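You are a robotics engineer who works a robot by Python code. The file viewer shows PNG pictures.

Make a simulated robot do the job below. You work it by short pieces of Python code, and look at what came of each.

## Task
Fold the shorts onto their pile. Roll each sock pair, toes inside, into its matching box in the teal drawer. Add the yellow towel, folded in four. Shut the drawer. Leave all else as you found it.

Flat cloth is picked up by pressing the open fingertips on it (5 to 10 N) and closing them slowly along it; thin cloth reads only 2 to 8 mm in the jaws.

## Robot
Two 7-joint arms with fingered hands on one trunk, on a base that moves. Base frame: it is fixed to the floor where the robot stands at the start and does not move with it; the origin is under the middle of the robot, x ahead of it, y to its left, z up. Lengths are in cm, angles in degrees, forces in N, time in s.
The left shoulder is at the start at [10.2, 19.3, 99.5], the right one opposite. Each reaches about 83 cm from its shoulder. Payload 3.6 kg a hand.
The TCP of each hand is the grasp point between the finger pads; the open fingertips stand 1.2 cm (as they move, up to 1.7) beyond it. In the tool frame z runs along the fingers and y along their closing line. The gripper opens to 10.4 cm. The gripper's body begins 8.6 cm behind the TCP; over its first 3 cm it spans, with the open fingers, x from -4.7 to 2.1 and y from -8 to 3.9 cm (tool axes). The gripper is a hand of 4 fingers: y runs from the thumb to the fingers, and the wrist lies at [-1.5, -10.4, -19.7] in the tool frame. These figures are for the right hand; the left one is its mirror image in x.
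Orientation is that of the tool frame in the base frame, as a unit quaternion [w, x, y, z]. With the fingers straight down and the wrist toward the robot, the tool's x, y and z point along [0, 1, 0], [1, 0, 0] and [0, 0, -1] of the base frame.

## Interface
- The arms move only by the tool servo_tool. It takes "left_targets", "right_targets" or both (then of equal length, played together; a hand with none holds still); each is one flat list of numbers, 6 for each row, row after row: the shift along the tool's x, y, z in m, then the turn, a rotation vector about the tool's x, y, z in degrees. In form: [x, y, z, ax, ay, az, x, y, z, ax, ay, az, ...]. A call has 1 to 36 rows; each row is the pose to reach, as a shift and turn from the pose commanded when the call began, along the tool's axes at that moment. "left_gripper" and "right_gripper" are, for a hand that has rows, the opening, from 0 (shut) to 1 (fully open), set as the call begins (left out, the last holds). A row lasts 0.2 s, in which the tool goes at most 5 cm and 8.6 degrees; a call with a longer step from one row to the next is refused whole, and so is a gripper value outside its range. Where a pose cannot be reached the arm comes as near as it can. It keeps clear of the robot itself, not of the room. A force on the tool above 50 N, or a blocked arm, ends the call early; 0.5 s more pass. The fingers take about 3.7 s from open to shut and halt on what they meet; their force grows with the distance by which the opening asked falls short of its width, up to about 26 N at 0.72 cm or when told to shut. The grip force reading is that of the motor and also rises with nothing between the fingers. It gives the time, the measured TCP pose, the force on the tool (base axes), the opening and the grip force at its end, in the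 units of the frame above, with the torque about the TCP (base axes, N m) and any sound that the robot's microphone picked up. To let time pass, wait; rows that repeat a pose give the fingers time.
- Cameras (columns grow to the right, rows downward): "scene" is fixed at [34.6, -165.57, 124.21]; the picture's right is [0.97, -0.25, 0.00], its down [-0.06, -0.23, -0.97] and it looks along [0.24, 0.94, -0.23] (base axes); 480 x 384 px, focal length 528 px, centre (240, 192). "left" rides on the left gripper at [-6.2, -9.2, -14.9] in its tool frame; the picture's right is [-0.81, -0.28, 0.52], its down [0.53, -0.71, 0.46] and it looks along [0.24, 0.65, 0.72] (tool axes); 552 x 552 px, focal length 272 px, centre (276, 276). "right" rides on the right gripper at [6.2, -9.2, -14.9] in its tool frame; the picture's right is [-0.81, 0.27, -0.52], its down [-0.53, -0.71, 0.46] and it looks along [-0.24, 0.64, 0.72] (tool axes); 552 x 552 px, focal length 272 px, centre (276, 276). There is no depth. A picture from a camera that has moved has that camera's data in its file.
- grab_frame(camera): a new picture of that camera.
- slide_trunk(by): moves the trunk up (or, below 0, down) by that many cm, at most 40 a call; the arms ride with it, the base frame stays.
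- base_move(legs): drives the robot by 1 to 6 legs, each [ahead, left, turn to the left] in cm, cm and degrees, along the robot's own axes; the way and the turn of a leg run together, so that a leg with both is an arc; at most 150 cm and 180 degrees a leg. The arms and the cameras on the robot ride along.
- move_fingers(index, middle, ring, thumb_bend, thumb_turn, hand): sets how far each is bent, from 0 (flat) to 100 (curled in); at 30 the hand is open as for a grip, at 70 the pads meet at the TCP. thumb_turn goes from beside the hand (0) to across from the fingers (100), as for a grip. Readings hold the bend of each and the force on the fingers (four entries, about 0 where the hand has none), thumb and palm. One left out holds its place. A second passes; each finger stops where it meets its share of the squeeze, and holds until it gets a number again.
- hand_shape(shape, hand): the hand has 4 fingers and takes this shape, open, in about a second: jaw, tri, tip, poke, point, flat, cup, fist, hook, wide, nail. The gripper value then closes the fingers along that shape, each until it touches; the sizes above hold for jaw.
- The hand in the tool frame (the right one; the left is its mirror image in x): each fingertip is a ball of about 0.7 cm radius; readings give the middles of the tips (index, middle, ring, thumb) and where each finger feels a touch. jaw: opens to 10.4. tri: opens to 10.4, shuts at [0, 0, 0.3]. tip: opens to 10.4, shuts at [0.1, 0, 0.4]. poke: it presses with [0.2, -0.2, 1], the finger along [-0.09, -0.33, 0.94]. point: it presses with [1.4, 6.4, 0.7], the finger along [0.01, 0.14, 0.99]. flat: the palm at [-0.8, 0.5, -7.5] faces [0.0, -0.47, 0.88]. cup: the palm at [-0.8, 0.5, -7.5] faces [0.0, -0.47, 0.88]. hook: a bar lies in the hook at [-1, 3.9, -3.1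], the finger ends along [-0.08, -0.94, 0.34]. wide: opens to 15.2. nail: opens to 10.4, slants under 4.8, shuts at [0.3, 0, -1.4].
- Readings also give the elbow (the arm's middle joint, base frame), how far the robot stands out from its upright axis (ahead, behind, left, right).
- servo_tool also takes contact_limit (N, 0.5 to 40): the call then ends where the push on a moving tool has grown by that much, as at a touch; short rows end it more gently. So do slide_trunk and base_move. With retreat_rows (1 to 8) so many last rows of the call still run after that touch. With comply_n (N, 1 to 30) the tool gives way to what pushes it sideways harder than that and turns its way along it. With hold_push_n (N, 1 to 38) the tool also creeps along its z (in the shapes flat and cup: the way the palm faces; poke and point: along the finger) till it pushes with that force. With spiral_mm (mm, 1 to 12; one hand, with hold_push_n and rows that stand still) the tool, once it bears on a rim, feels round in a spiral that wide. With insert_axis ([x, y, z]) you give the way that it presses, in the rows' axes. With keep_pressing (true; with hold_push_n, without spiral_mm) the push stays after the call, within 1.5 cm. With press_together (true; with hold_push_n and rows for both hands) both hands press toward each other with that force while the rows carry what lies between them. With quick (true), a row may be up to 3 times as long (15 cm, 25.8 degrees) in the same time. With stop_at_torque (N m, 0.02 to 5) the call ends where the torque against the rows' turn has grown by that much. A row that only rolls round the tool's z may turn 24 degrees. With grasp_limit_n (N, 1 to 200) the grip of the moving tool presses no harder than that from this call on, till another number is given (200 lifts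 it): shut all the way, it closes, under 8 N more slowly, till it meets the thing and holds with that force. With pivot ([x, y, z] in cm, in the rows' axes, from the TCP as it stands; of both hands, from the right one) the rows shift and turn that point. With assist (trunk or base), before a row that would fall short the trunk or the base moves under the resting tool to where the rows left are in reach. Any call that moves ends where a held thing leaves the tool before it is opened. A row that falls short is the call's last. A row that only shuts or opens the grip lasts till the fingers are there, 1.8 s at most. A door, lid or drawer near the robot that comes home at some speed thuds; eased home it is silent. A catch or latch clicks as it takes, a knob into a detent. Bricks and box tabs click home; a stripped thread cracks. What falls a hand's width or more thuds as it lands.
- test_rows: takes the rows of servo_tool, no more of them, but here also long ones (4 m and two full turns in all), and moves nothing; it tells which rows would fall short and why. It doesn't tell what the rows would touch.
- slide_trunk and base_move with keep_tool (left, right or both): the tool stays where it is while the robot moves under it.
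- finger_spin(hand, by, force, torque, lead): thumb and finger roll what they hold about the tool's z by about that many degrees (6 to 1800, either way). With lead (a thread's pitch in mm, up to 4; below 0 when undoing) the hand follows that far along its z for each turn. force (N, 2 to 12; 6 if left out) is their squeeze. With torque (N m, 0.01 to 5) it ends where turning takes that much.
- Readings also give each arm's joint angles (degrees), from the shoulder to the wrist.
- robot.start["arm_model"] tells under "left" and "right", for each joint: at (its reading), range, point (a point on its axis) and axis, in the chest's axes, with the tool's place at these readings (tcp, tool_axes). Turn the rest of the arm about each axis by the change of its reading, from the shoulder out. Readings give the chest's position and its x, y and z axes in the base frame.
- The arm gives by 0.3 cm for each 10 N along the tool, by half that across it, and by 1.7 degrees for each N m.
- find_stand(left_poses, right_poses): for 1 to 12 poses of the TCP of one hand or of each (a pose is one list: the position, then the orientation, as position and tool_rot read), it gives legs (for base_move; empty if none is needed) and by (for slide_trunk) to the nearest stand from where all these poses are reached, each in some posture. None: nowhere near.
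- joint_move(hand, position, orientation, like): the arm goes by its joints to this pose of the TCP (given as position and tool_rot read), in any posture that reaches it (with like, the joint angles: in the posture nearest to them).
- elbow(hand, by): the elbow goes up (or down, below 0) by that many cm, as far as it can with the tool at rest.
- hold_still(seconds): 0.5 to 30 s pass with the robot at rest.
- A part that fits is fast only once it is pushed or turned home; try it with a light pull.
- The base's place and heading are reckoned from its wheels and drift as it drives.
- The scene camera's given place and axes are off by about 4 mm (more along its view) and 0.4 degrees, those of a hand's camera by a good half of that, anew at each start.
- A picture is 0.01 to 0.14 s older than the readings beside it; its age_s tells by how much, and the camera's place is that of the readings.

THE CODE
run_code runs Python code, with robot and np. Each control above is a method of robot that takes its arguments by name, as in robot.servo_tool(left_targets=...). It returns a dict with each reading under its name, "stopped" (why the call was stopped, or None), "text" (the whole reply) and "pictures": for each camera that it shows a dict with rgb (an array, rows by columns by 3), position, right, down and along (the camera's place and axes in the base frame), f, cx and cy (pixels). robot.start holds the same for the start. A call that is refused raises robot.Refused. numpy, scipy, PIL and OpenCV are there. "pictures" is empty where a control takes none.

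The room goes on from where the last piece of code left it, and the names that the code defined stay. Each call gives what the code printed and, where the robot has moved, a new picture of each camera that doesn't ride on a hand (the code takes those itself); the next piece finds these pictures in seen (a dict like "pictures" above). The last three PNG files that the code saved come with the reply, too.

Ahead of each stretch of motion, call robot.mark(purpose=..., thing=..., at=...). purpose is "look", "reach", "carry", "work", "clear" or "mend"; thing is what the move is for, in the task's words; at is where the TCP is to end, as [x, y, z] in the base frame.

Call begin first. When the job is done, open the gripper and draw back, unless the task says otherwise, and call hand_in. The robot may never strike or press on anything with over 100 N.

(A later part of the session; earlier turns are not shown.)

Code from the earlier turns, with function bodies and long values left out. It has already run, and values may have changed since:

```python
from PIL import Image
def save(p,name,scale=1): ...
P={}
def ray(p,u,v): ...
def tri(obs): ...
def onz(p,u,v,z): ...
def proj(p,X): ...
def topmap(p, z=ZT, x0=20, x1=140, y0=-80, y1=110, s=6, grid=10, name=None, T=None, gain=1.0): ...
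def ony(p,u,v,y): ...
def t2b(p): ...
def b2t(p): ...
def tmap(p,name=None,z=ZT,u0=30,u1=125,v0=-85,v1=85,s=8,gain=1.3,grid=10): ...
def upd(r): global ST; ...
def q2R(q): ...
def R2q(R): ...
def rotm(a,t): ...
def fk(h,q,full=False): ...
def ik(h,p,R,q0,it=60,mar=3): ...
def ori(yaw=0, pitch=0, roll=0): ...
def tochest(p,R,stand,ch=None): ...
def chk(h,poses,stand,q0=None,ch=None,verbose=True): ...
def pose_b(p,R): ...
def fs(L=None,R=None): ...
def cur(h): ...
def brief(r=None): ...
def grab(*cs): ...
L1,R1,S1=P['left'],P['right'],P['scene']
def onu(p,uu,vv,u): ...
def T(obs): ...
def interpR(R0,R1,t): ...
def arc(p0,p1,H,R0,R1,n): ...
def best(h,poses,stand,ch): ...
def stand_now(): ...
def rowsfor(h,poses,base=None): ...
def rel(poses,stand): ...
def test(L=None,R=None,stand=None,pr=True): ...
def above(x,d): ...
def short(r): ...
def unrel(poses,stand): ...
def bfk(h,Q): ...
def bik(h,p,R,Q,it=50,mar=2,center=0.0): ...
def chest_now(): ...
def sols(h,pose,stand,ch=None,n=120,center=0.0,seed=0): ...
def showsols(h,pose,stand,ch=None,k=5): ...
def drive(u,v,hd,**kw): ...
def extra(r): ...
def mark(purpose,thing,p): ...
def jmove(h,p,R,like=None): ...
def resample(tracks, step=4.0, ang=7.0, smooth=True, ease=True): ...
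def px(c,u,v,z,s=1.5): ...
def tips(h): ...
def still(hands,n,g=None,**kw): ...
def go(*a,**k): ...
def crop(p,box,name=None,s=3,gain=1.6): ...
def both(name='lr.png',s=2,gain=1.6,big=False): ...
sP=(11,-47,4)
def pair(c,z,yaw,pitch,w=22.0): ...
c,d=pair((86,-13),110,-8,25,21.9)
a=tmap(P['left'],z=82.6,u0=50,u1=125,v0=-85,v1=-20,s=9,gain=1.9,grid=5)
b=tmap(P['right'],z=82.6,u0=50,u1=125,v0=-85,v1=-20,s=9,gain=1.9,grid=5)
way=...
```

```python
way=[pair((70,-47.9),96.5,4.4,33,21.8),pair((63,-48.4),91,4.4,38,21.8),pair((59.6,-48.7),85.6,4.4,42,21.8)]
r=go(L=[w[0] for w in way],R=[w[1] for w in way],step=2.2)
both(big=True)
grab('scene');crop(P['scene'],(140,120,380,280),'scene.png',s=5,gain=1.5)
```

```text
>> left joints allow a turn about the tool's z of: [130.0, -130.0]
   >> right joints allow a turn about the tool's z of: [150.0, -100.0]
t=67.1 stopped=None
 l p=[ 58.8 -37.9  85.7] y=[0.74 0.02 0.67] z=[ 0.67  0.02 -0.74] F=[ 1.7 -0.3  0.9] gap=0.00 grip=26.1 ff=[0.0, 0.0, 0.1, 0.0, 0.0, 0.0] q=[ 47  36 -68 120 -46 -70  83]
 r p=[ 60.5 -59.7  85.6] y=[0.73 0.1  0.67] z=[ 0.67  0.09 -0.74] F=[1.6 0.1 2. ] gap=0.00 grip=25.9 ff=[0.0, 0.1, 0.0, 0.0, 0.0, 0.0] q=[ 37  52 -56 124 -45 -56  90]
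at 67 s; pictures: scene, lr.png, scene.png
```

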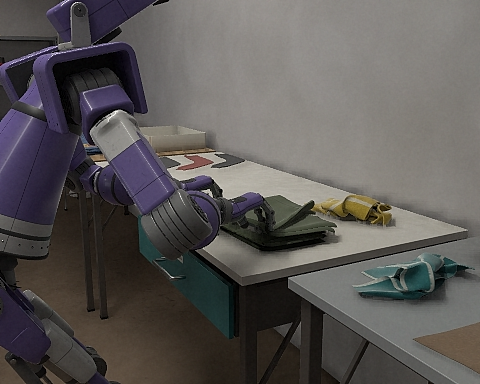

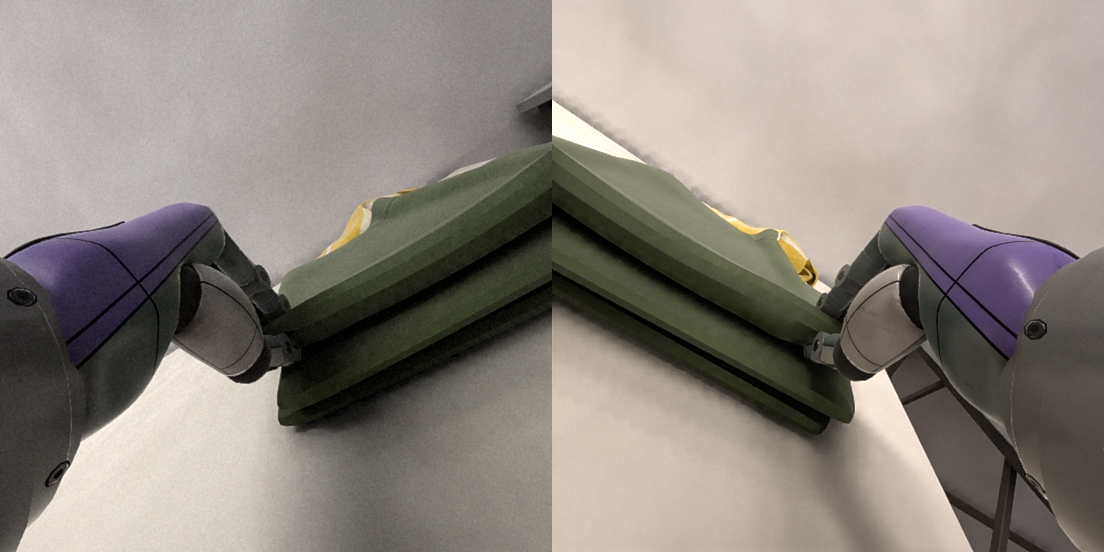

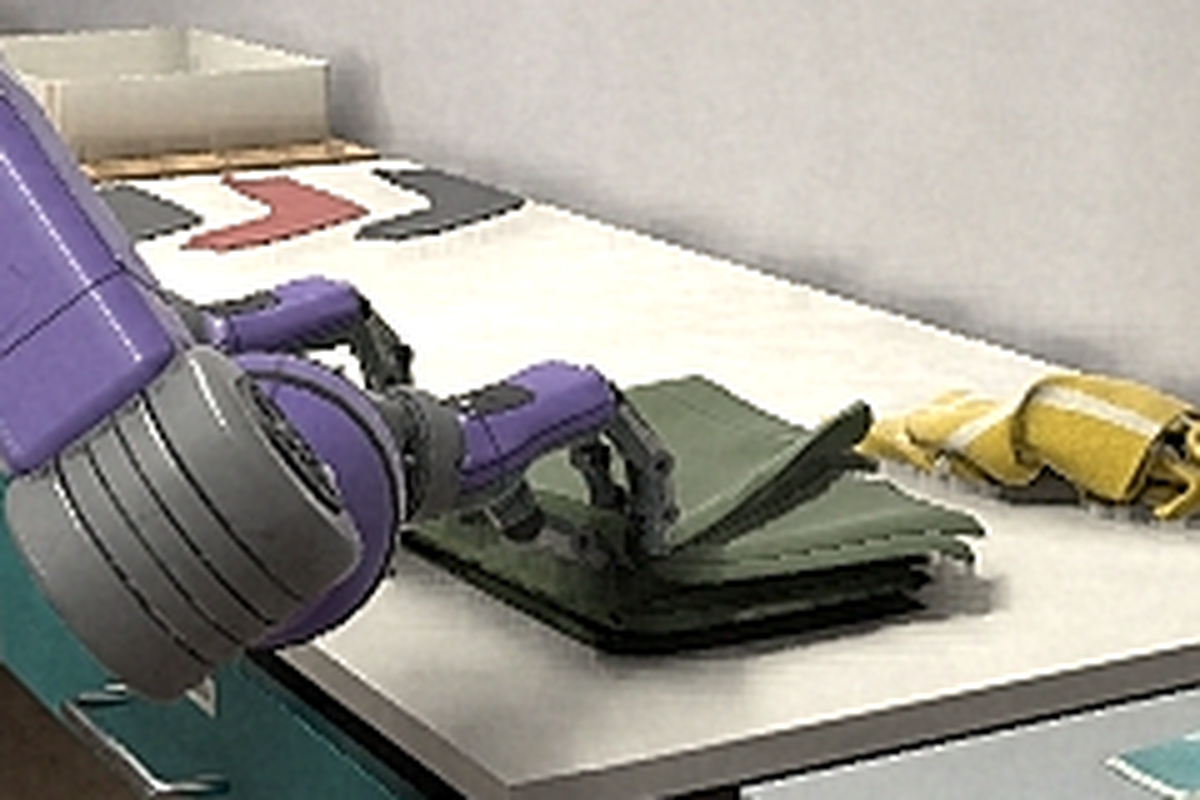

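```python
mark('clear','shorts',[52,-60,98])
way=[pair((58.9,-48.7),86.2,4.4,42,21.8),pair((58.2,-48.8),87.0,4.4,42,21.8)]
r=go(L=[w[0] for w in way],R=[w[1] for w in way],gl=.28,gr=.28,step=.35,show=False)
way=[pair((54,-49),88.5,4.4,40,21.8),pair((54,-49),101,4.4,10,28)]
r=go(L=[w[0] for w in way],R=[w[1] for w in way],step=3)
both(big=True,gain=1.4)
grab('scene');crop(P['scene'],(140,120,380,280),'scene.png',s=5,gain=1.5)
a=tmap(P['left'],z=84,u0=45,u1=100,v0=-75,v1=-25,s=11,gain=1.7,grid=5);b=tmap(P['right'],z=84,u0=45,u1=100,v0=-75,v1=-25,s=11,gain=1.7,grid=5)
Image.fromarray(np.hstack([a,b])).save('m.png')
```

```text
>> left joints allow a turn about the tool's z of: [130.0, -130.0]
   >> right joints allow a turn about the tool's z of: [140.0, -100.0]
NOT MOVED: left hand would fall short: row 4, 5, 6, 7 (row 4: joint 4 at its end (1 is at the shoulder); short by 0.6 cm and 1.0 degrees; another posture of the arm reaches the last pose; with assist the robot looks for a place from which the rows are in reach) | right hand would fall short: row 4, 5, 6, 7 (row 4: joint 4 at its end (1 is 
Traceback (most recent call last):
  File "code34", line 6, in <module>
    r=go(L=[w[0] for w in way],R=[w[1] for w in way],step=3)
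  File "code17", line 5, in go
    if r is None: raise SystemExit('stopped: not in reach')
                  ^^^^^^^^^^^^^^^^^^^^^^^^^^^^^^^^^^^^^^^^^
SystemExit: stopped: not in reach
at 69 s; pictures: scene
```

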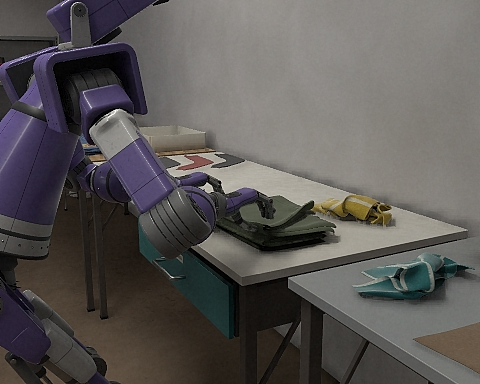

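```python
way=[pair((55.5,-49),88.8,4.4,34,21.8),pair((57,-49),94,4.4,15,25),pair((62,-49),100,4.4,0,30)]
r=go(L=[w[0] for w in way],R=[w[1] for w in way],step=3)
both(big=True,gain=1.4)
grab('scene');crop(P['scene'],(140,120,380,280),'scene.png',s=5,gain=1.5)
a=tmap(P['left'],z=84,u0=45,u1=100,v0=-75,v1=-25,s=11,gain=1.7,grid=5);b=tmap(P['right'],z=84,u0=45,u1=100,v0=-75,v1=-25,s=11,gain=1.7,grid=5)
Image.fromarray(np.hstack([a,b])).save('m.png')
```

```text
>> left joints allow a turn about the tool's z of: [220.0, -130.0]
   >> right joints allow a turn about the tool's z of: [140.0, -210.0]
t=70.8 stopped=None
 l p=[ 60.8 -34.  100. ] y=[ 1.    0.02 -0.  ] z=[-0. -0. -1.] F=[-0.1 -0.1  0. ] gap=3.00 grip=0.0 ff=[0.0, 0.0, 0.0, 0.1, 0.1, 0.0] q=[  77   29  -40  121   34 -108   49]
 r p=[ 63.1 -64.  100. ] y=[ 0.99  0.14 -0.  ] z=[-0.  0. -1.] F=[ 0.1 -0.3 -0.4] gap=3.00 grip=0.0 ff=[0.0, 0.0, 0.0, 0.0, 0.0, 0.1] q=[ 78  53 -42 122  50 -90  47]
at 71 s; pictures: scene, lr.png, scene.png, m.png
```

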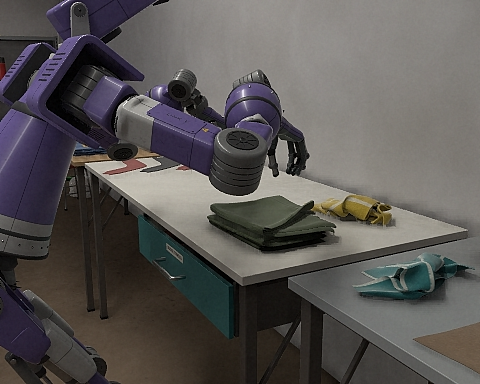

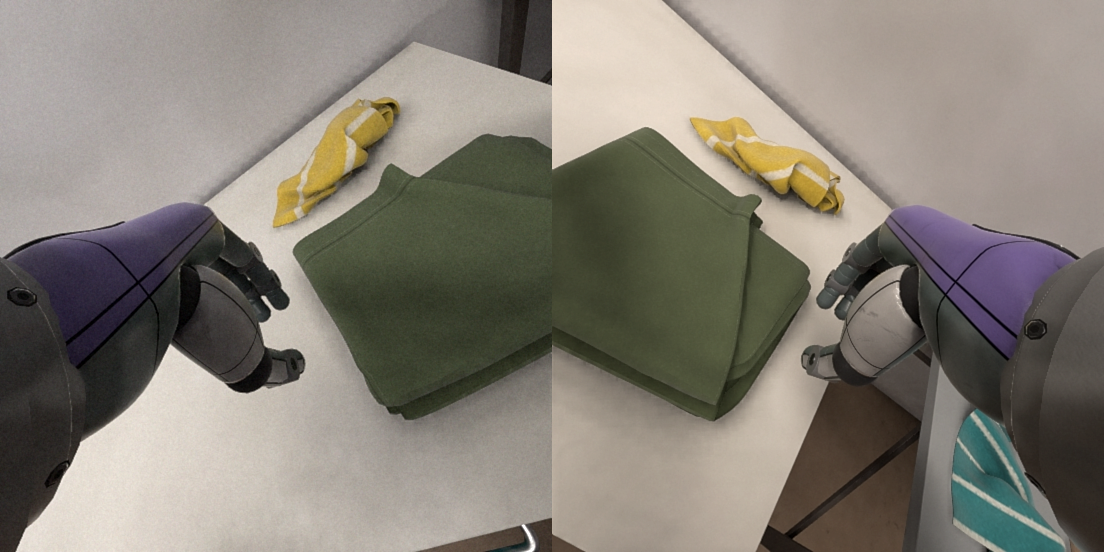

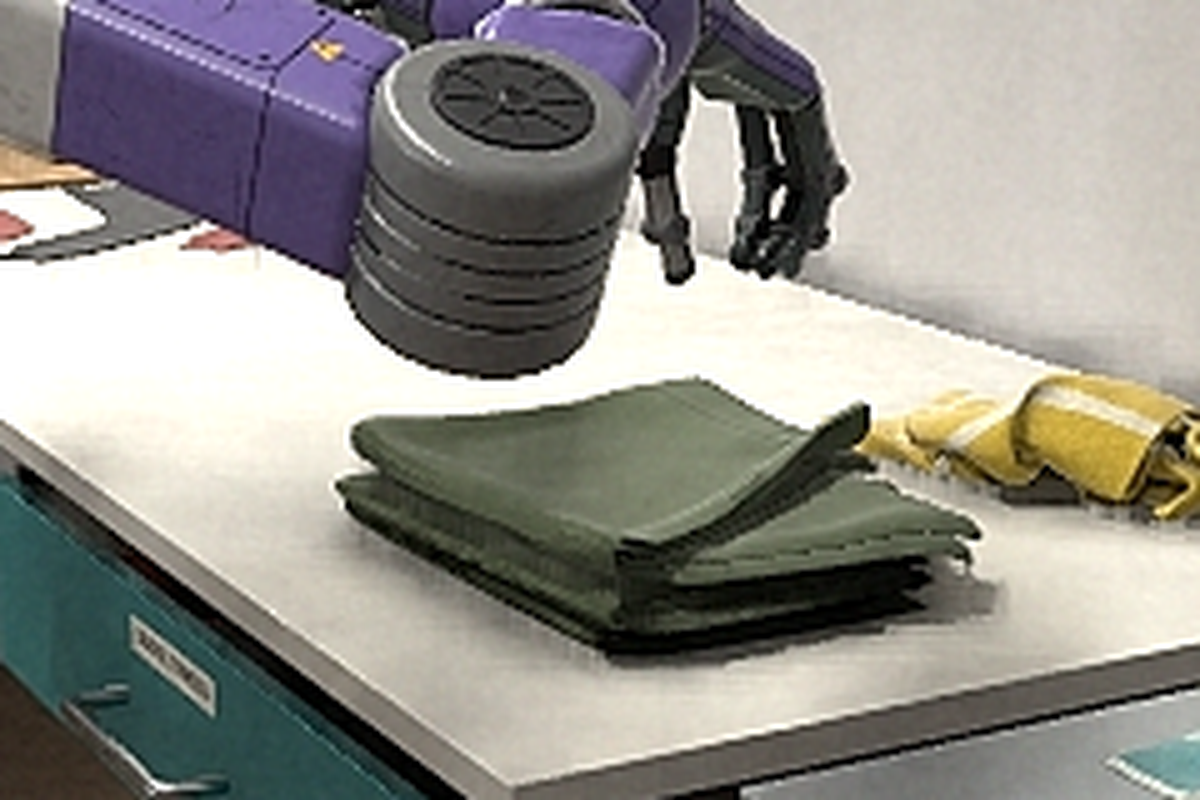

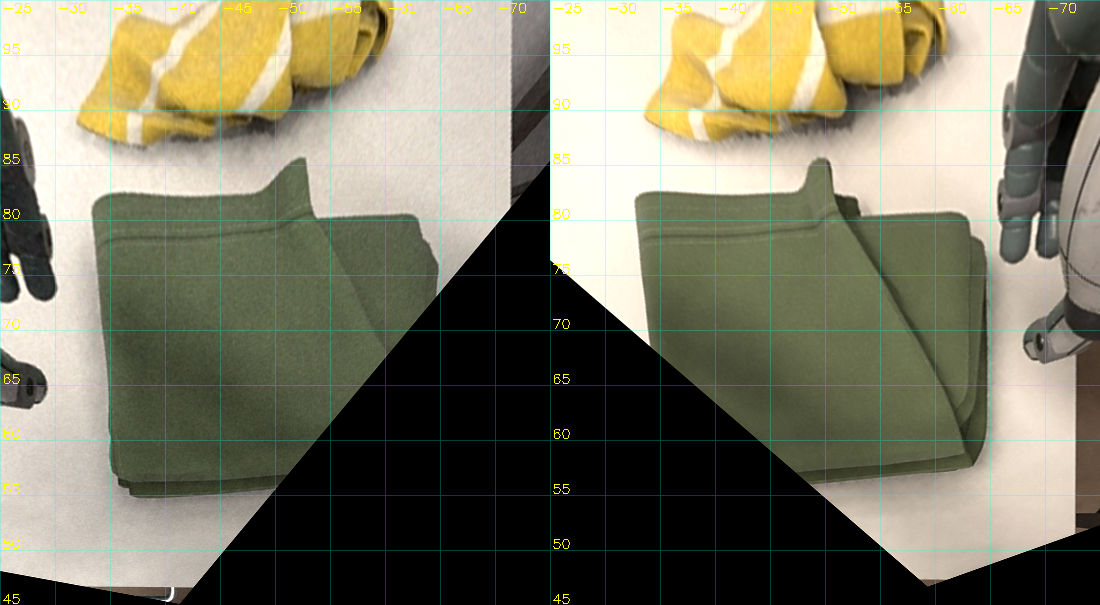

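```python
print('curl tip',T([(P['left'],390,164),(P['right'],755-552,196),(P['scene'],140+863/5,120+403/5)]))
print('waist left',T([(P['left'],294,248),(P['right'],645-552,127),(P['scene'],140+697/5,120+377/5)]))
print('fold left',T([(P['left'],384,404),(P['scene'],140+352/5,120+430/5)]))
print('fold right',T([(P['right'],718-552,405),(P['scene'],140+620/5,120+542/5)]))
print('curl base',T([(P['left'],405,186),(P['right'],735-552,201)]))
```

```text
curl tip (array([ 81.4, -50.8,  87.5]), [0.47, 0.43, 0.42])
waist left (array([ 80.7, -33.9,  85.1]), [0.15, 0.26, 0.13])
fold left (array([ 56.5, -35.8,  85.1]), [0.16, 0.16])
fold right (array([ 58.6, -62.7,  85.5]), [0.15, 0.15])
curl base (array([ 76.2, -50. ,  89.2]), [0.53, 0.53])
at 71 s; pictures: none, as the robot has not moved
```

```python
mark('work','shorts',[79,-51,85])
o=ori(55,0,0)
r=go(R=[([72,-50,94],ori(35)),([78.3,-45,88],o),([78.5,-45.3,85.8],o),([78.8,-50.3,85.2],o)],gr=0.05,step=2.5,show=False)
r=still(['right'],7,hold_push_n=7);brief()
grab('left');crop(P['left'],(250,80,552,380),'l.png',s=3,gain=1.6)
p,R=cur('right')
mark('clear','shorts',[70,-52,95])
r=go(R=[(p+[0,-1.5,3],R),([70,-54,95],ori(20))],step=3)
grab('scene');crop(P['scene'],(140,120,380,280),'scene.png',s=5,gain=1.5)
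```

```text
>> right joints allow a turn about the tool's z of: [110.0, -10.0]
   >> left_mean force: [-0.21, -0.17, -0.06]
   >> right_mean force: [-0.43, 1.93, 5.67]
   >> right joints allow a turn about the tool's z of: [110.0, -10.0]
t=75.9 stopped=None
 l p=[ 60.7 -34.  100.1] y=[ 1.    0.02 -0.  ] z=[-0. -0. -1.] F=[-0.4 -0.2 -0.1] gap=3.00 grip=0.0 ff=[0.0, 0.1, 0.0, 0.0, 0.0, 0.0] q=[  77   28  -40  121   34 -108   49]
 r p=[ 78.9 -50.2  85.2] y=[0.58 0.81 0.01] z=[ 0.    0.01 -1.  ] F=[-0.6  2.7  6.7] gap=0.46 grip=0.0 ff=[0.1, 0.0, 0.0, 0.0, 0.0, 0.0] q=[ 88  15 -51  46  70 -59 -35]
   >> right joints allow a turn about the tool's z of: [140.0, -110.0]
t=77.9 stopped=None
 l p=[ 60.8 -34.  100. ] y=[ 1.    0.02 -0.  ] z=[-0. -0. -1.] F=[-0.1 -0.1  0.1] gap=3.00 grip=0.1 ff=[0.0, 0.0, 0.0, 0.0, 0.1, 0.0] q=[  77   28  -40  120   34 -108   49]
 r p=[ 70.  -54.1  94.6] y=[0.94 0.34 0.  ] z=[ 0. -0. -1.] F=[-0.1 -0.3 -0.6] gap=0.49 grip=0.1 ff=[0.1, 0.1, 0.0, 0.0, 0.0, 0.0] q=[ 82  34 -51 101  43 -80  33]
at 78 s; pictures: scene, l.png, scene.png
```

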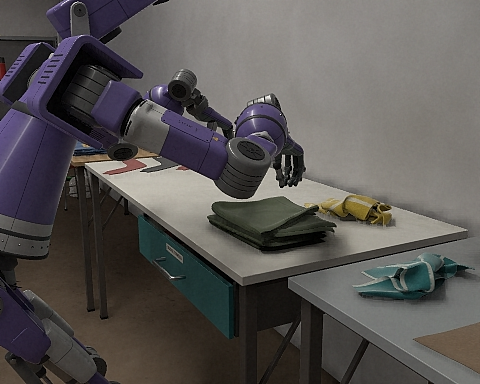

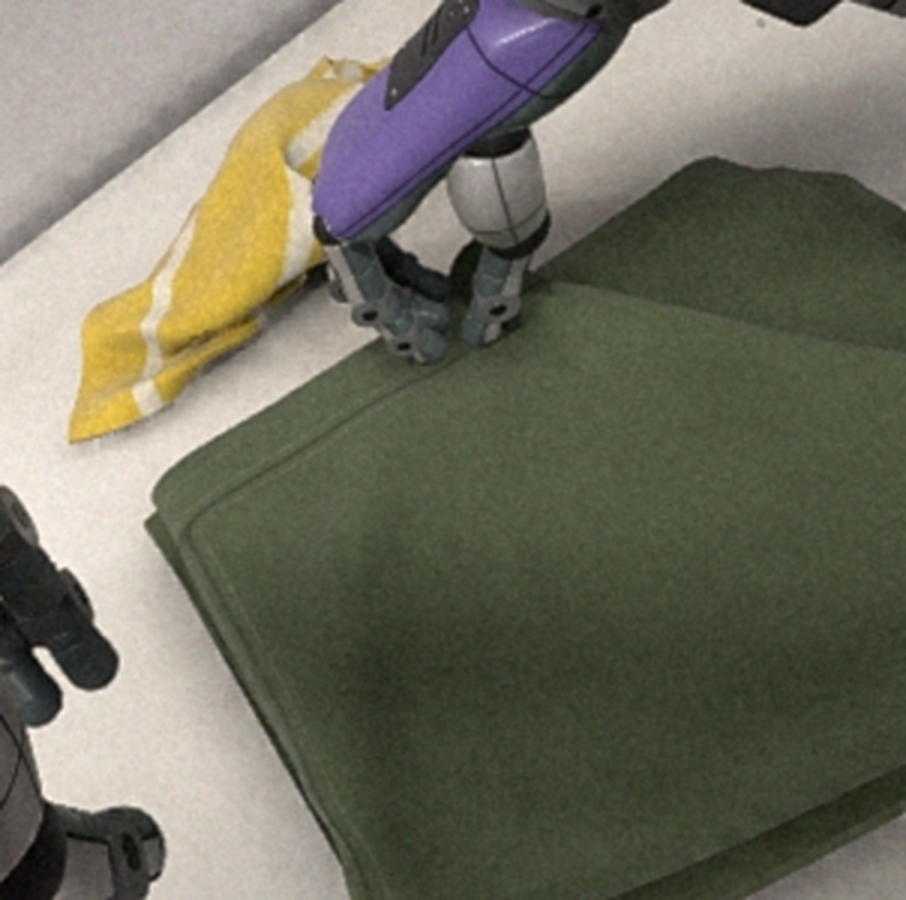

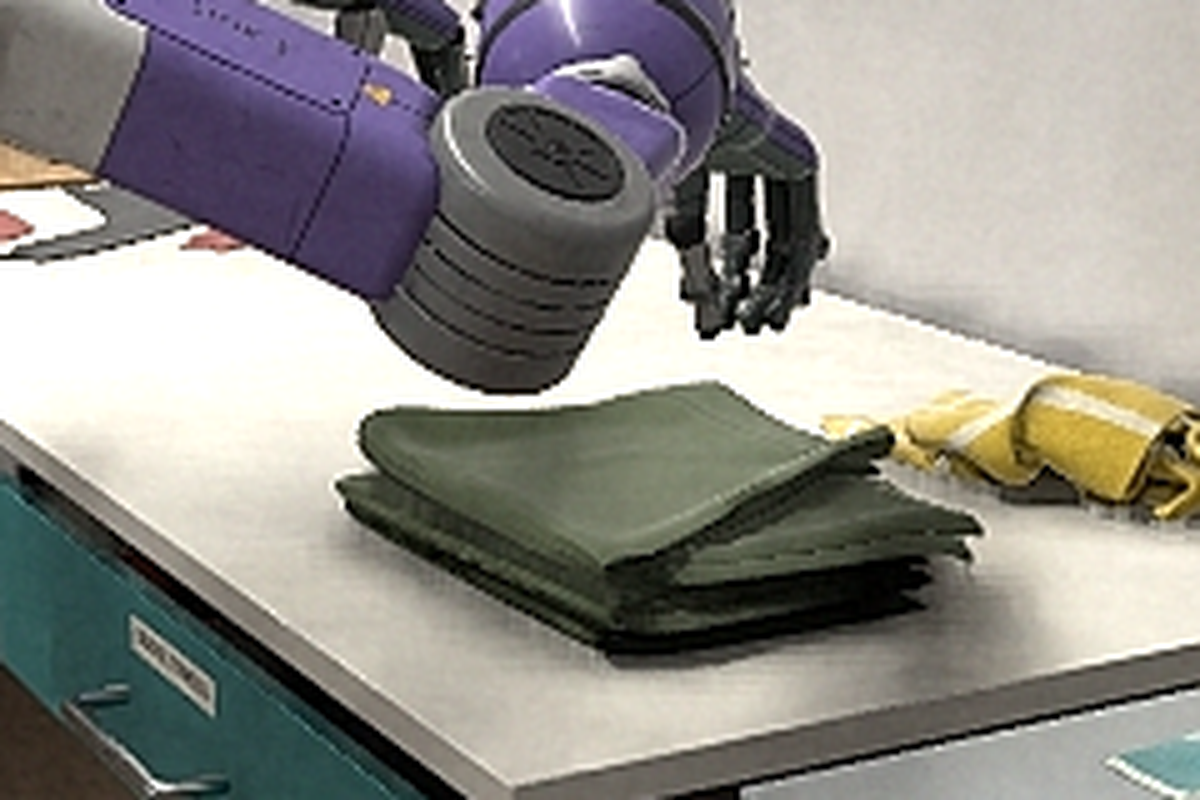

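```python
mark('work','shorts',[61,-58,85.5])
r=go(L=[([59.8,-38,91],ori(2,8)),([59.0,-38.5,86],ori(2,8))],R=[([61.5,-57,91],ori(6,8)),([60.3,-57,86],ori(6,8))],gl=.1,gr=.1,step=3,show=False)
r=still(['left','right'],8,hold_push_n=7);brief()
mark('clear','shorts',[62,-58,97])
r=go(L=[([59.2,-38.5,89],ori(2,8)),([62,-36,98],ori(2,0))],R=[([60.5,-57,89],ori(6,8)),([63,-60,98],ori(6,0))],step=3)
both(big=True,gain=1.4)
grab('scene');crop(P['scene'],(140,120,380,280),'scene.png',s=5,gain=1.5)
a=tmap(P['left'],z=84.5,u0=45,u1=100,v0=-75,v1=-25,s=11,gain=1.7,grid=5);b=tmap(P['right'],z=84.5,u0=45,u1=100,v0=-75,v1=-25,s=11,gain=1.7,grid=5)
Image.fromarray(np.hstack([a,b])).save('m.png')
```

```text
>> left joints allow a turn about the tool's z of: [240.0, -70.0]
   >> right joints allow a turn about the tool's z of: [50.0, -240.0]
   >> left_mean force: [-1.12, -0.99, 3.4]
   >> right_mean force: [-0.37, -0.45, 2.69]
   >> left joints allow a turn about the tool's z of: [240.0, -70.0]
   >> right joints allow a turn about the tool's z of: [50.0, -240.0]
t=81.8 stopped=None
 l p=[ 59.  -38.5  85.4] y=[0.99 0.03 0.14] z=[ 0.14  0.01 -0.99] F=[-1.6 -1.3  4.9] gap=0.95 grip=0.0 ff=[0.0, 0.0, 0.0, 0.0, 0.1, 0.1] q=[ 59  29 -56 120   6 -87  59]
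 r p=[ 60.4 -57.   85. ] y=[0.98 0.11 0.14] z=[ 0.14  0.02 -0.99] F=[-0.4  0.1  2.5] gap=0.87 grip=3.1 ff=[0.0, 0.0, 0.0, 0.0, 0.1, 0.1] q=[ 58  45 -55 124  13 -78  62]
   >> left joints allow a turn about the tool's z of: [240.0, -30.0]
   >> right joints allow a turn about the tool's z of: [40.0, -230.0]
   >> stopped in row 3 (right hand): the held thing left the tool; the commanded pose is now the measured one
t=82.8 stopped=stopped in row 3 (right hand): the held thing left the tool; the commanded pose is now the measured one
 l p=[ 60.  -37.8  90.9] y=[0.99 0.04 0.1 ] z=[ 0.1   0.01 -0.99] F=[-0.2 -0.1 -0.1] gap=0.95 grip=0.1 ff=[0.0, 0.1, 0.0, 0.0, 0.1, 0.0] q=[ 64  28 -51 122  14 -96  55]
 r p=[ 61.2 -57.7  91. ] y=[0.99 0.1  0.11] z=[ 0.11  0.01 -0.99] F=[-0.2 -0.1 -0.5] gap=0.84 grip=0.1 ff=[0.0, 0.1, 0.1, 0.0, 0.0, 0.0] q=[ 65  45 -50 127  24 -86  58]
at 83 s; pictures: scene, lr.png, scene.png, m.png
```

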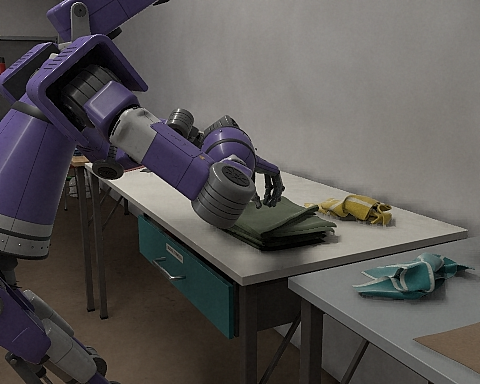

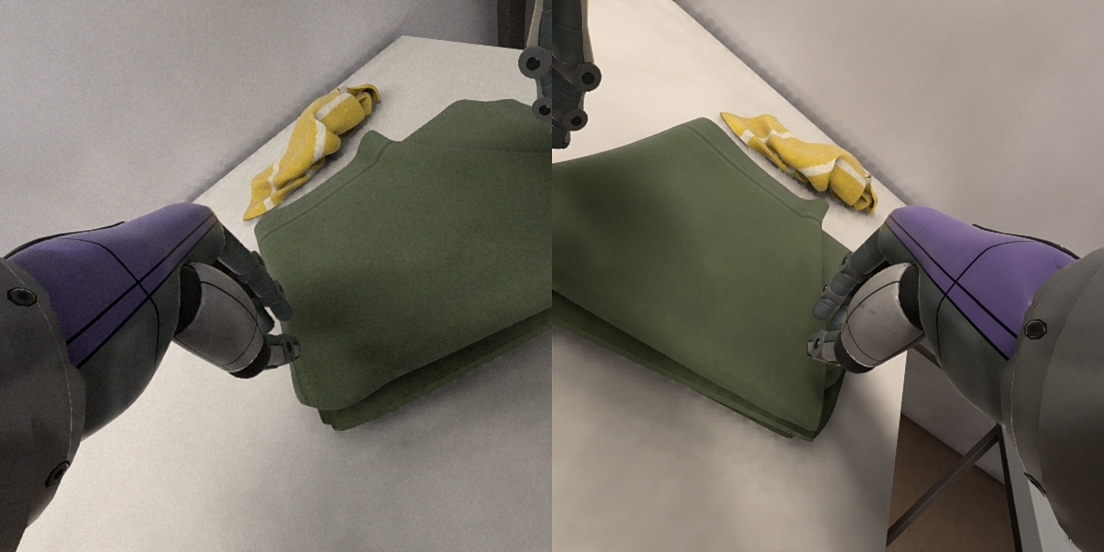

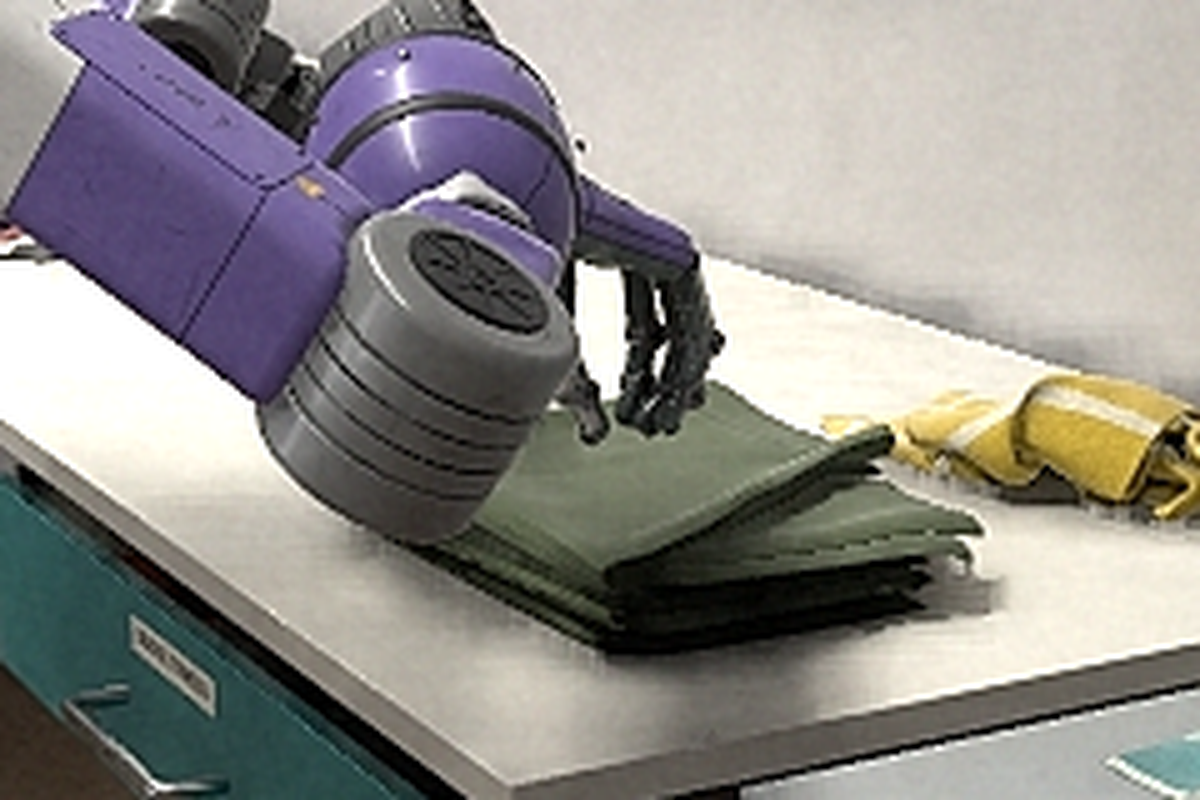

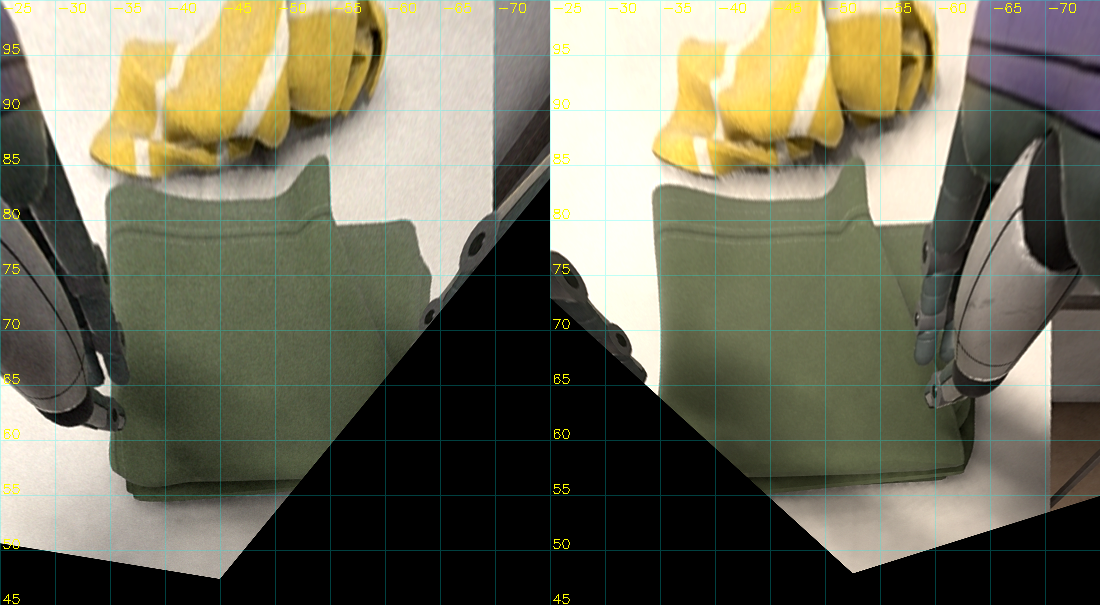

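```python
sS=(21,66,-12)
mark('reach','socks',[65,78,102])
La=rel([([68,79,103],ori(-45,0))],sS);Ra=rel([([62,53,101],ori(15,0))],sS)
print(La[0][0],Ra[0][0])
r=go(L=La,R=Ra,gl=.27,gr=.27)
drive(*sS);brief()
both(big=True,gain=1.5)
a=tmap(P['left'],z=80.5,u0=40,u1=122,v0=30,v1=100,s=9,gain=1.6,grid=5);b=tmap(P['right'],z=80.5,u0=40,u1=122,v0=30,v1=100,s=9,gain=1.6,grid=5)
Image.fromarray(np.hstack([a,b])).save('m.png')
```

```text
[ 52.3587355  -22.23099041 103.        ] [ 53.75773657 -48.87761864 101.        ]
   >> left joints allow a turn about the tool's z of: [200.0, -140.0]
   >> right joints allow a turn about the tool's z of: [110.0, -220.0]
t=84.7 stopped=None
 l p=[ 52.3 -22.2 103. ] y=[ 0.88 -0.48  0.01] z=[ 0.01  0.   -1.  ] F=[-0.1 -0.3  0.1] gap=2.58 grip=0.0 ff=[0.1, 0.1, 0.1, 0.0, 0.0, 0.0] q=[ 62  65 -18 130  76 -83  16]
 r p=[ 53.7 -48.8 101. ] y=[ 0.86  0.51 -0.  ] z=[ 0. -0. -1.] F=[-0.1 -0.2 -0.1] gap=2.77 grip=0.1 ff=[0.1, 0.0, 0.0, 0.0, 0.1, 0.1] q=[  81   33  -48  134   48 -102   48]
stand [ 21.7  67.7 -12. ] None
t=95.2 stopped=None
 l p=[ 68.4  80.5 103. ] y=[ 0.71 -0.71  0.  ] z=[ 0.01 -0.   -1.  ] F=[-0.  -0.5  0. ] gap=2.58 grip=0.0 ff=[0.0, 0.0, 0.1, 0.1, 0.1, 0.0] q=[ 62  65 -18 130  75 -83  16]
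 r p=[ 62.4  54.5 101. ] y=[0.97 0.25 0.  ] z=[ 0. -0. -1.] F=[ 0.1 -0.1 -0.4] gap=2.77 grip=0.1 ff=[0.0, 0.1, 0.0, 0.0, 0.0, 0.0] q=[  81   33  -48  134   49 -102   47]
at 95 s; pictures: scene, lr.png, m.png
```

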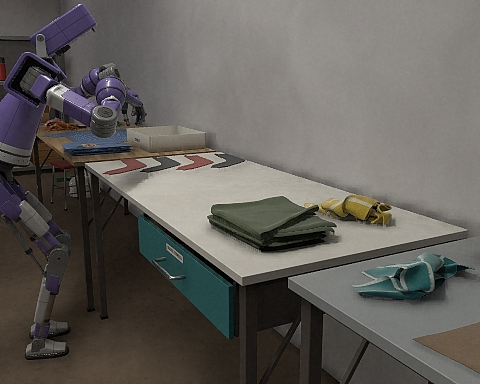

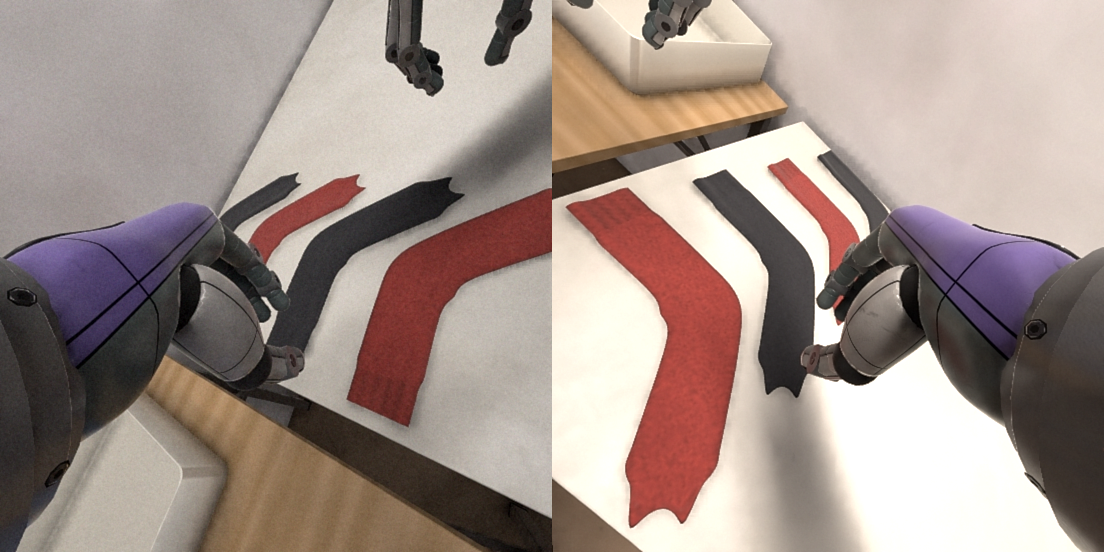

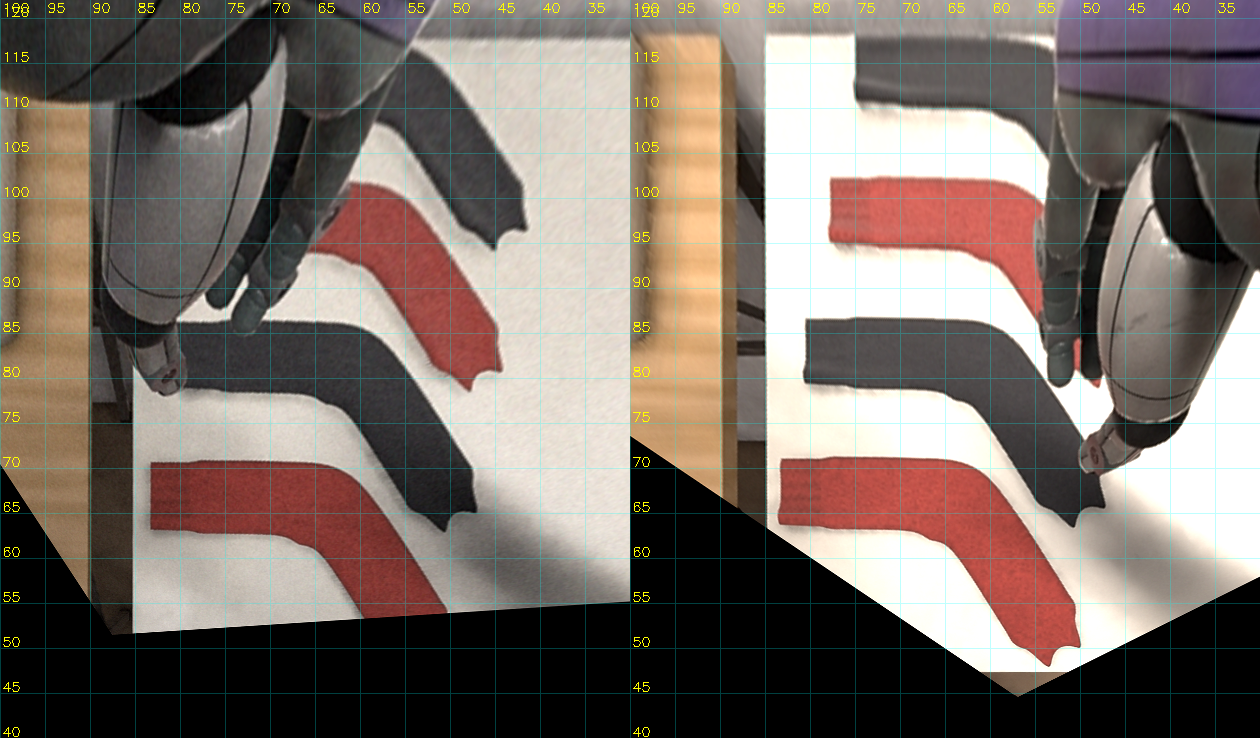

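```python
D=np.array([31.3,-5.5,0])
cA=np.array([67.1,79.6,81.4]);tA=np.array([53.5,54.5,81.4])
oL=ori(-70,0,0);oR=ori(36,0,0)
for oL2,oR2 in [(ori(-70,0,0),ori(36,0,0)),(ori(-70,15,20),ori(36,15,0)),(ori(-70,20,30),ori(36,20,-10))]:
    print(short(test([(cA+[0,0,6],oL),(cA,oL),(cA+[0,0,14],oL),(cA+D+[4,0,14],oL2),(cA+D+[0,0,1],oL2)],[(tA+[0,0,6],oR),(tA,oR),(tA+[0,0,14],oR),(tA+D+[4,0,14],oR2),(tA+D+[0,0,1],oR2)],pr=False)))
for st in [(30,67,-12),(33,66,-12)]:
    oL2,oR2=oL,oR
    print(st,short(test([(cA+D+[3,0,14],oL2),(cA+D+[0,0,1],oL2)],[(tA+D+[3,0,14],oR2),(tA+D+[0,0,1],oR2)],st,pr=False)))
```

```text
left hand would fall short: row 4, 5 (row 4: the arm is stretched; short by 8.3 cm and 0.0 degrees; the last pose is in reach with the trunk moved by -25.0 cm; with assist the robot looks for a place from which the rows are in reach) | right hand would fall short: row 3 (row 3: joint 4 at its end (1 is at the shoulder); short by
left hand would fall short: row 4, 5 (row 4: the arm is stretched; short by 1.9 cm and 1.0 degrees; the last pose is in reach with the trunk moved by -15.0 cm; with assist the robot looks for a place from which the rows are in reach) | right hand would fall short: row 3 (row 3: joint 4 at its end (1 is at the shoulder); short by
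right hand would fall short: row 3 (row 3: joint 4 at its end (1 is at the shoulder); short by 5.9 cm and 0.0 degrees; another posture of the arm reaches the last pose; with assist the robot looks for a place from which the rows are in reach)
(30, 67, -12) every row is in reach
(33, 66, -12) every row is in reach
at 95 s; pictures: scene
```

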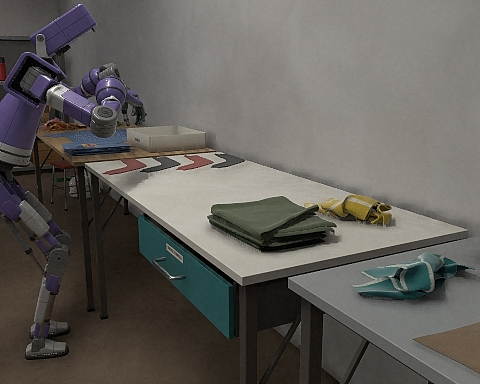

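```python
oL=ori(-75,0,0);oR=ori(36,0,0)
cA=np.array([66.6,79.6,82.3]);tA=np.array([53.2,54.9,82.3])
mark('reach','red sock',tA)
r=go(L=[(cA+[0,0,7],oL),(cA,oL)],R=[(tA+[3,0,7],oR),(tA,oR)],step=3,show=False)
r=still(['left','right'],6,hold_push_n=6);brief();print(tips('left'),tips('right'))
mark('work','red sock',tA)
r=still(['left','right'],6,g=0,hold_push_n=6);brief();print(tips('left'),tips('right'))
both()
```

```text
>> left joints allow a turn about the tool's z of: [170.0, -160.0]
   >> right joints allow a turn about the tool's z of: [90.0, -270.0]
   >> left_mean force: [-0.07, -0.18, 1.35]
   >> right_mean force: [-0.11, -0.16, 1.39]
   >> left joints allow a turn about the tool's z of: [170.0, -170.0]
   >> right joints allow a turn about the tool's z of: [100.0, -260.0]
t=98.8 stopped=None
 l p=[66.6 79.6 81.3] y=[ 0.26 -0.97  0.  ] z=[-0. -0. -1.] F=[-0.5  0.1  6.5] gap=2.62 grip=0.1 ff=[0.0, 0.0, 0.0, 0.0, 0.0, 0.0] q=[ 38  57 -28 112  76 -60 -35]
 r p=[53.2 55.  81.3] y=[0.81 0.59 0.  ] z=[ 0. -0. -1.] F=[-0.4 -0.8  6.8] gap=2.81 grip=0.1 ff=[0.0, 0.1, 0.1, 0.0, 0.1, 0.0] q=[ 48  49 -59 135  29 -64  25]
[[66.6 77.4 80.8]
 [68.3 77.9 80.8]
 [69.8 78.1 81.3]
 [66.  81.7 81. ]] [[54.5 56.8 80.9]
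 [55.4 55.2 81. ]
 [56.6 54.1 81.3]
 [51.4 53.6 81. ]]
   >> left_mean force: [-1.1, 0.15, 5.39]
   >> right_mean force: [-0.55, -0.14, 5.83]
   >> left joints allow a turn about the tool's z of: [170.0, -170.0]
   >> right joints allow a turn about the tool's z of: [100.0, -260.0]
t=101.8 stopped=None
 l p=[66.6 79.6 81.3] y=[ 0.26 -0.97  0.  ] z=[ 0.  0. -1.] F=[-1.2  0.7  6.2] gap=0.00 grip=25.9 ff=[0.1, 0.0, 0.0, 0.1, 0.1, 0.0] q=[ 38  57 -28 112  76 -60 -34]
 r p=[53.2 55.  81.4] y=[0.81 0.59 0.  ] z=[ 0. -0. -1.] F=[-0.8 -0.2  5.7] gap=0.00 grip=26.0 ff=[0.0, 0.0, 0.1, 0.0, 0.0, 0.1] q=[ 48  49 -59 135  29 -64  25]
[[66.1 79.3 80.9]
 [68.  79.7 80.9]
 [69.2 80.4 81.2]
 [66.7 80.1 81. ]] [[53.3 55.9 80.8]
 [54.  54.1 81. ]
 [54.8 52.8 81.4]
 [52.6 54.6 80.9]]
at 102 s; pictures: scene, lr.png
```

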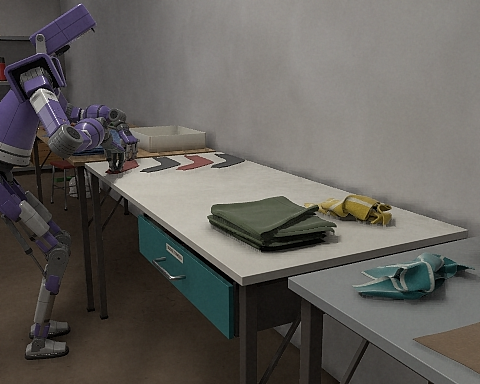

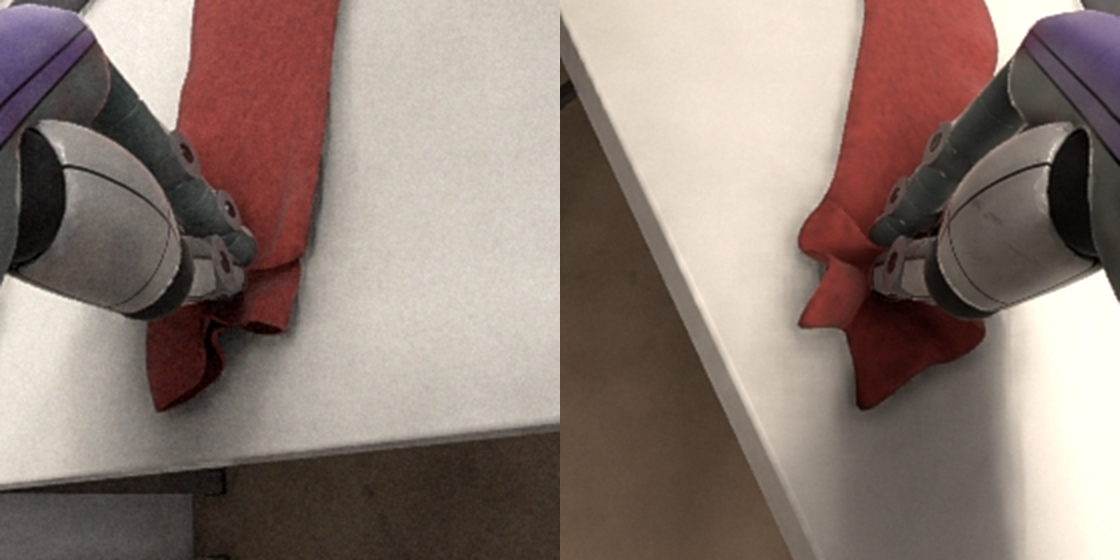

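```python
mark('carry','red sock',[84.5,49.4,82.5])
pl,Rl=cur('left');pr,Rr_=cur('right')
r=go(L=[(pl+[0.5,0,3],Rl),(pl+[6,0,10],Rl),(pl+[14,-1,15],Rl)],R=[(pr+[0.5,0,3],Rr_),(pr+[6,0,10],Rr_),(pr+[14,-1,15],Rr_)],step=3)
s=stand_now()
drive(34,60,-12);brief()
both(big=True,gain=1.5)
grab('scene');crop(P['scene'],(80,90,280,210),'scene.png',s=5,gain=1.4)
a=tmap(P['left'],z=80.5,u0=60,u1=122,v0=30,v1=90,s=9,gain=1.6,grid=5);b=tmap(P['right'],z=80.5,u0=60,u1=122,v0=30,v1=90,s=9,gain=1.6,grid=5)
Image.fromarray(np.hstack([a,b])).save('m.png')
```

```text
>> left joints allow a turn about the tool's z of: [120.0, -210.0]
   >> right joints allow a turn about the tool's z of: [140.0, -190.0]
t=104.1 stopped=None
 l p=[80.6 78.6 96.1] y=[ 0.26 -0.97 -0.  ] z=[ 0.  0. -1.] F=[-0.8 -0.3  0.2] gap=0.00 grip=26.1 ff=[0.0, 0.0, 0.0, 0.0, 0.1, 0.0] q=[ 76  44 -31  87  82 -85 -38]
 r p=[67.2 54.  96.1] y=[ 0.81  0.59 -0.  ] z=[-0. -0. -1.] F=[-0.1  0.1 -0.8] gap=0.00 grip=26.4 ff=[0.1, 0.0, 0.0, 0.1, 0.0, 0.0] q=[ 78  36 -49 118  57 -81  16]
stand [ 28.9  63.2 -12.2] stopped in leg 1: the robot was blocked (the scanner: something stands in the base's way); the commanded pose is now the measured one
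   >> stops so far: 1
   >> stopped in leg 1: the robot was blocked (the scanner: something stands in the base's way); the commanded pose is now the measured one
t=109.0 stopped=stopped in leg 1: the robot was blocked (the scanner: something stands in the base's way); the commanded pose is now the measured one
 l p=[88.  73.8 96. ] y=[ 0.26 -0.97 -0.  ] z=[ 0.  0. -1.] F=[-0.3 -0.7 -0.5] gap=0.00 grip=26.1 ff=[0.1, 0.1, 0.0, 0.1, 0.1, 0.1] q=[ 76  44 -31  87  82 -84 -38]
 r p=[74.6 49.2 96. ] y=[ 0.81  0.58 -0.  ] z=[-0. -0. -1.] F=[ 0.3  0.3 -0.5] gap=0.00 grip=25.7 ff=[0.0, 0.0, 0.0, 0.1, 0.0, 0.0] q=[ 78  36 -49 118  57 -81  16]
at 109 s; pictures: scene, lr.png, scene.png, m.png
```

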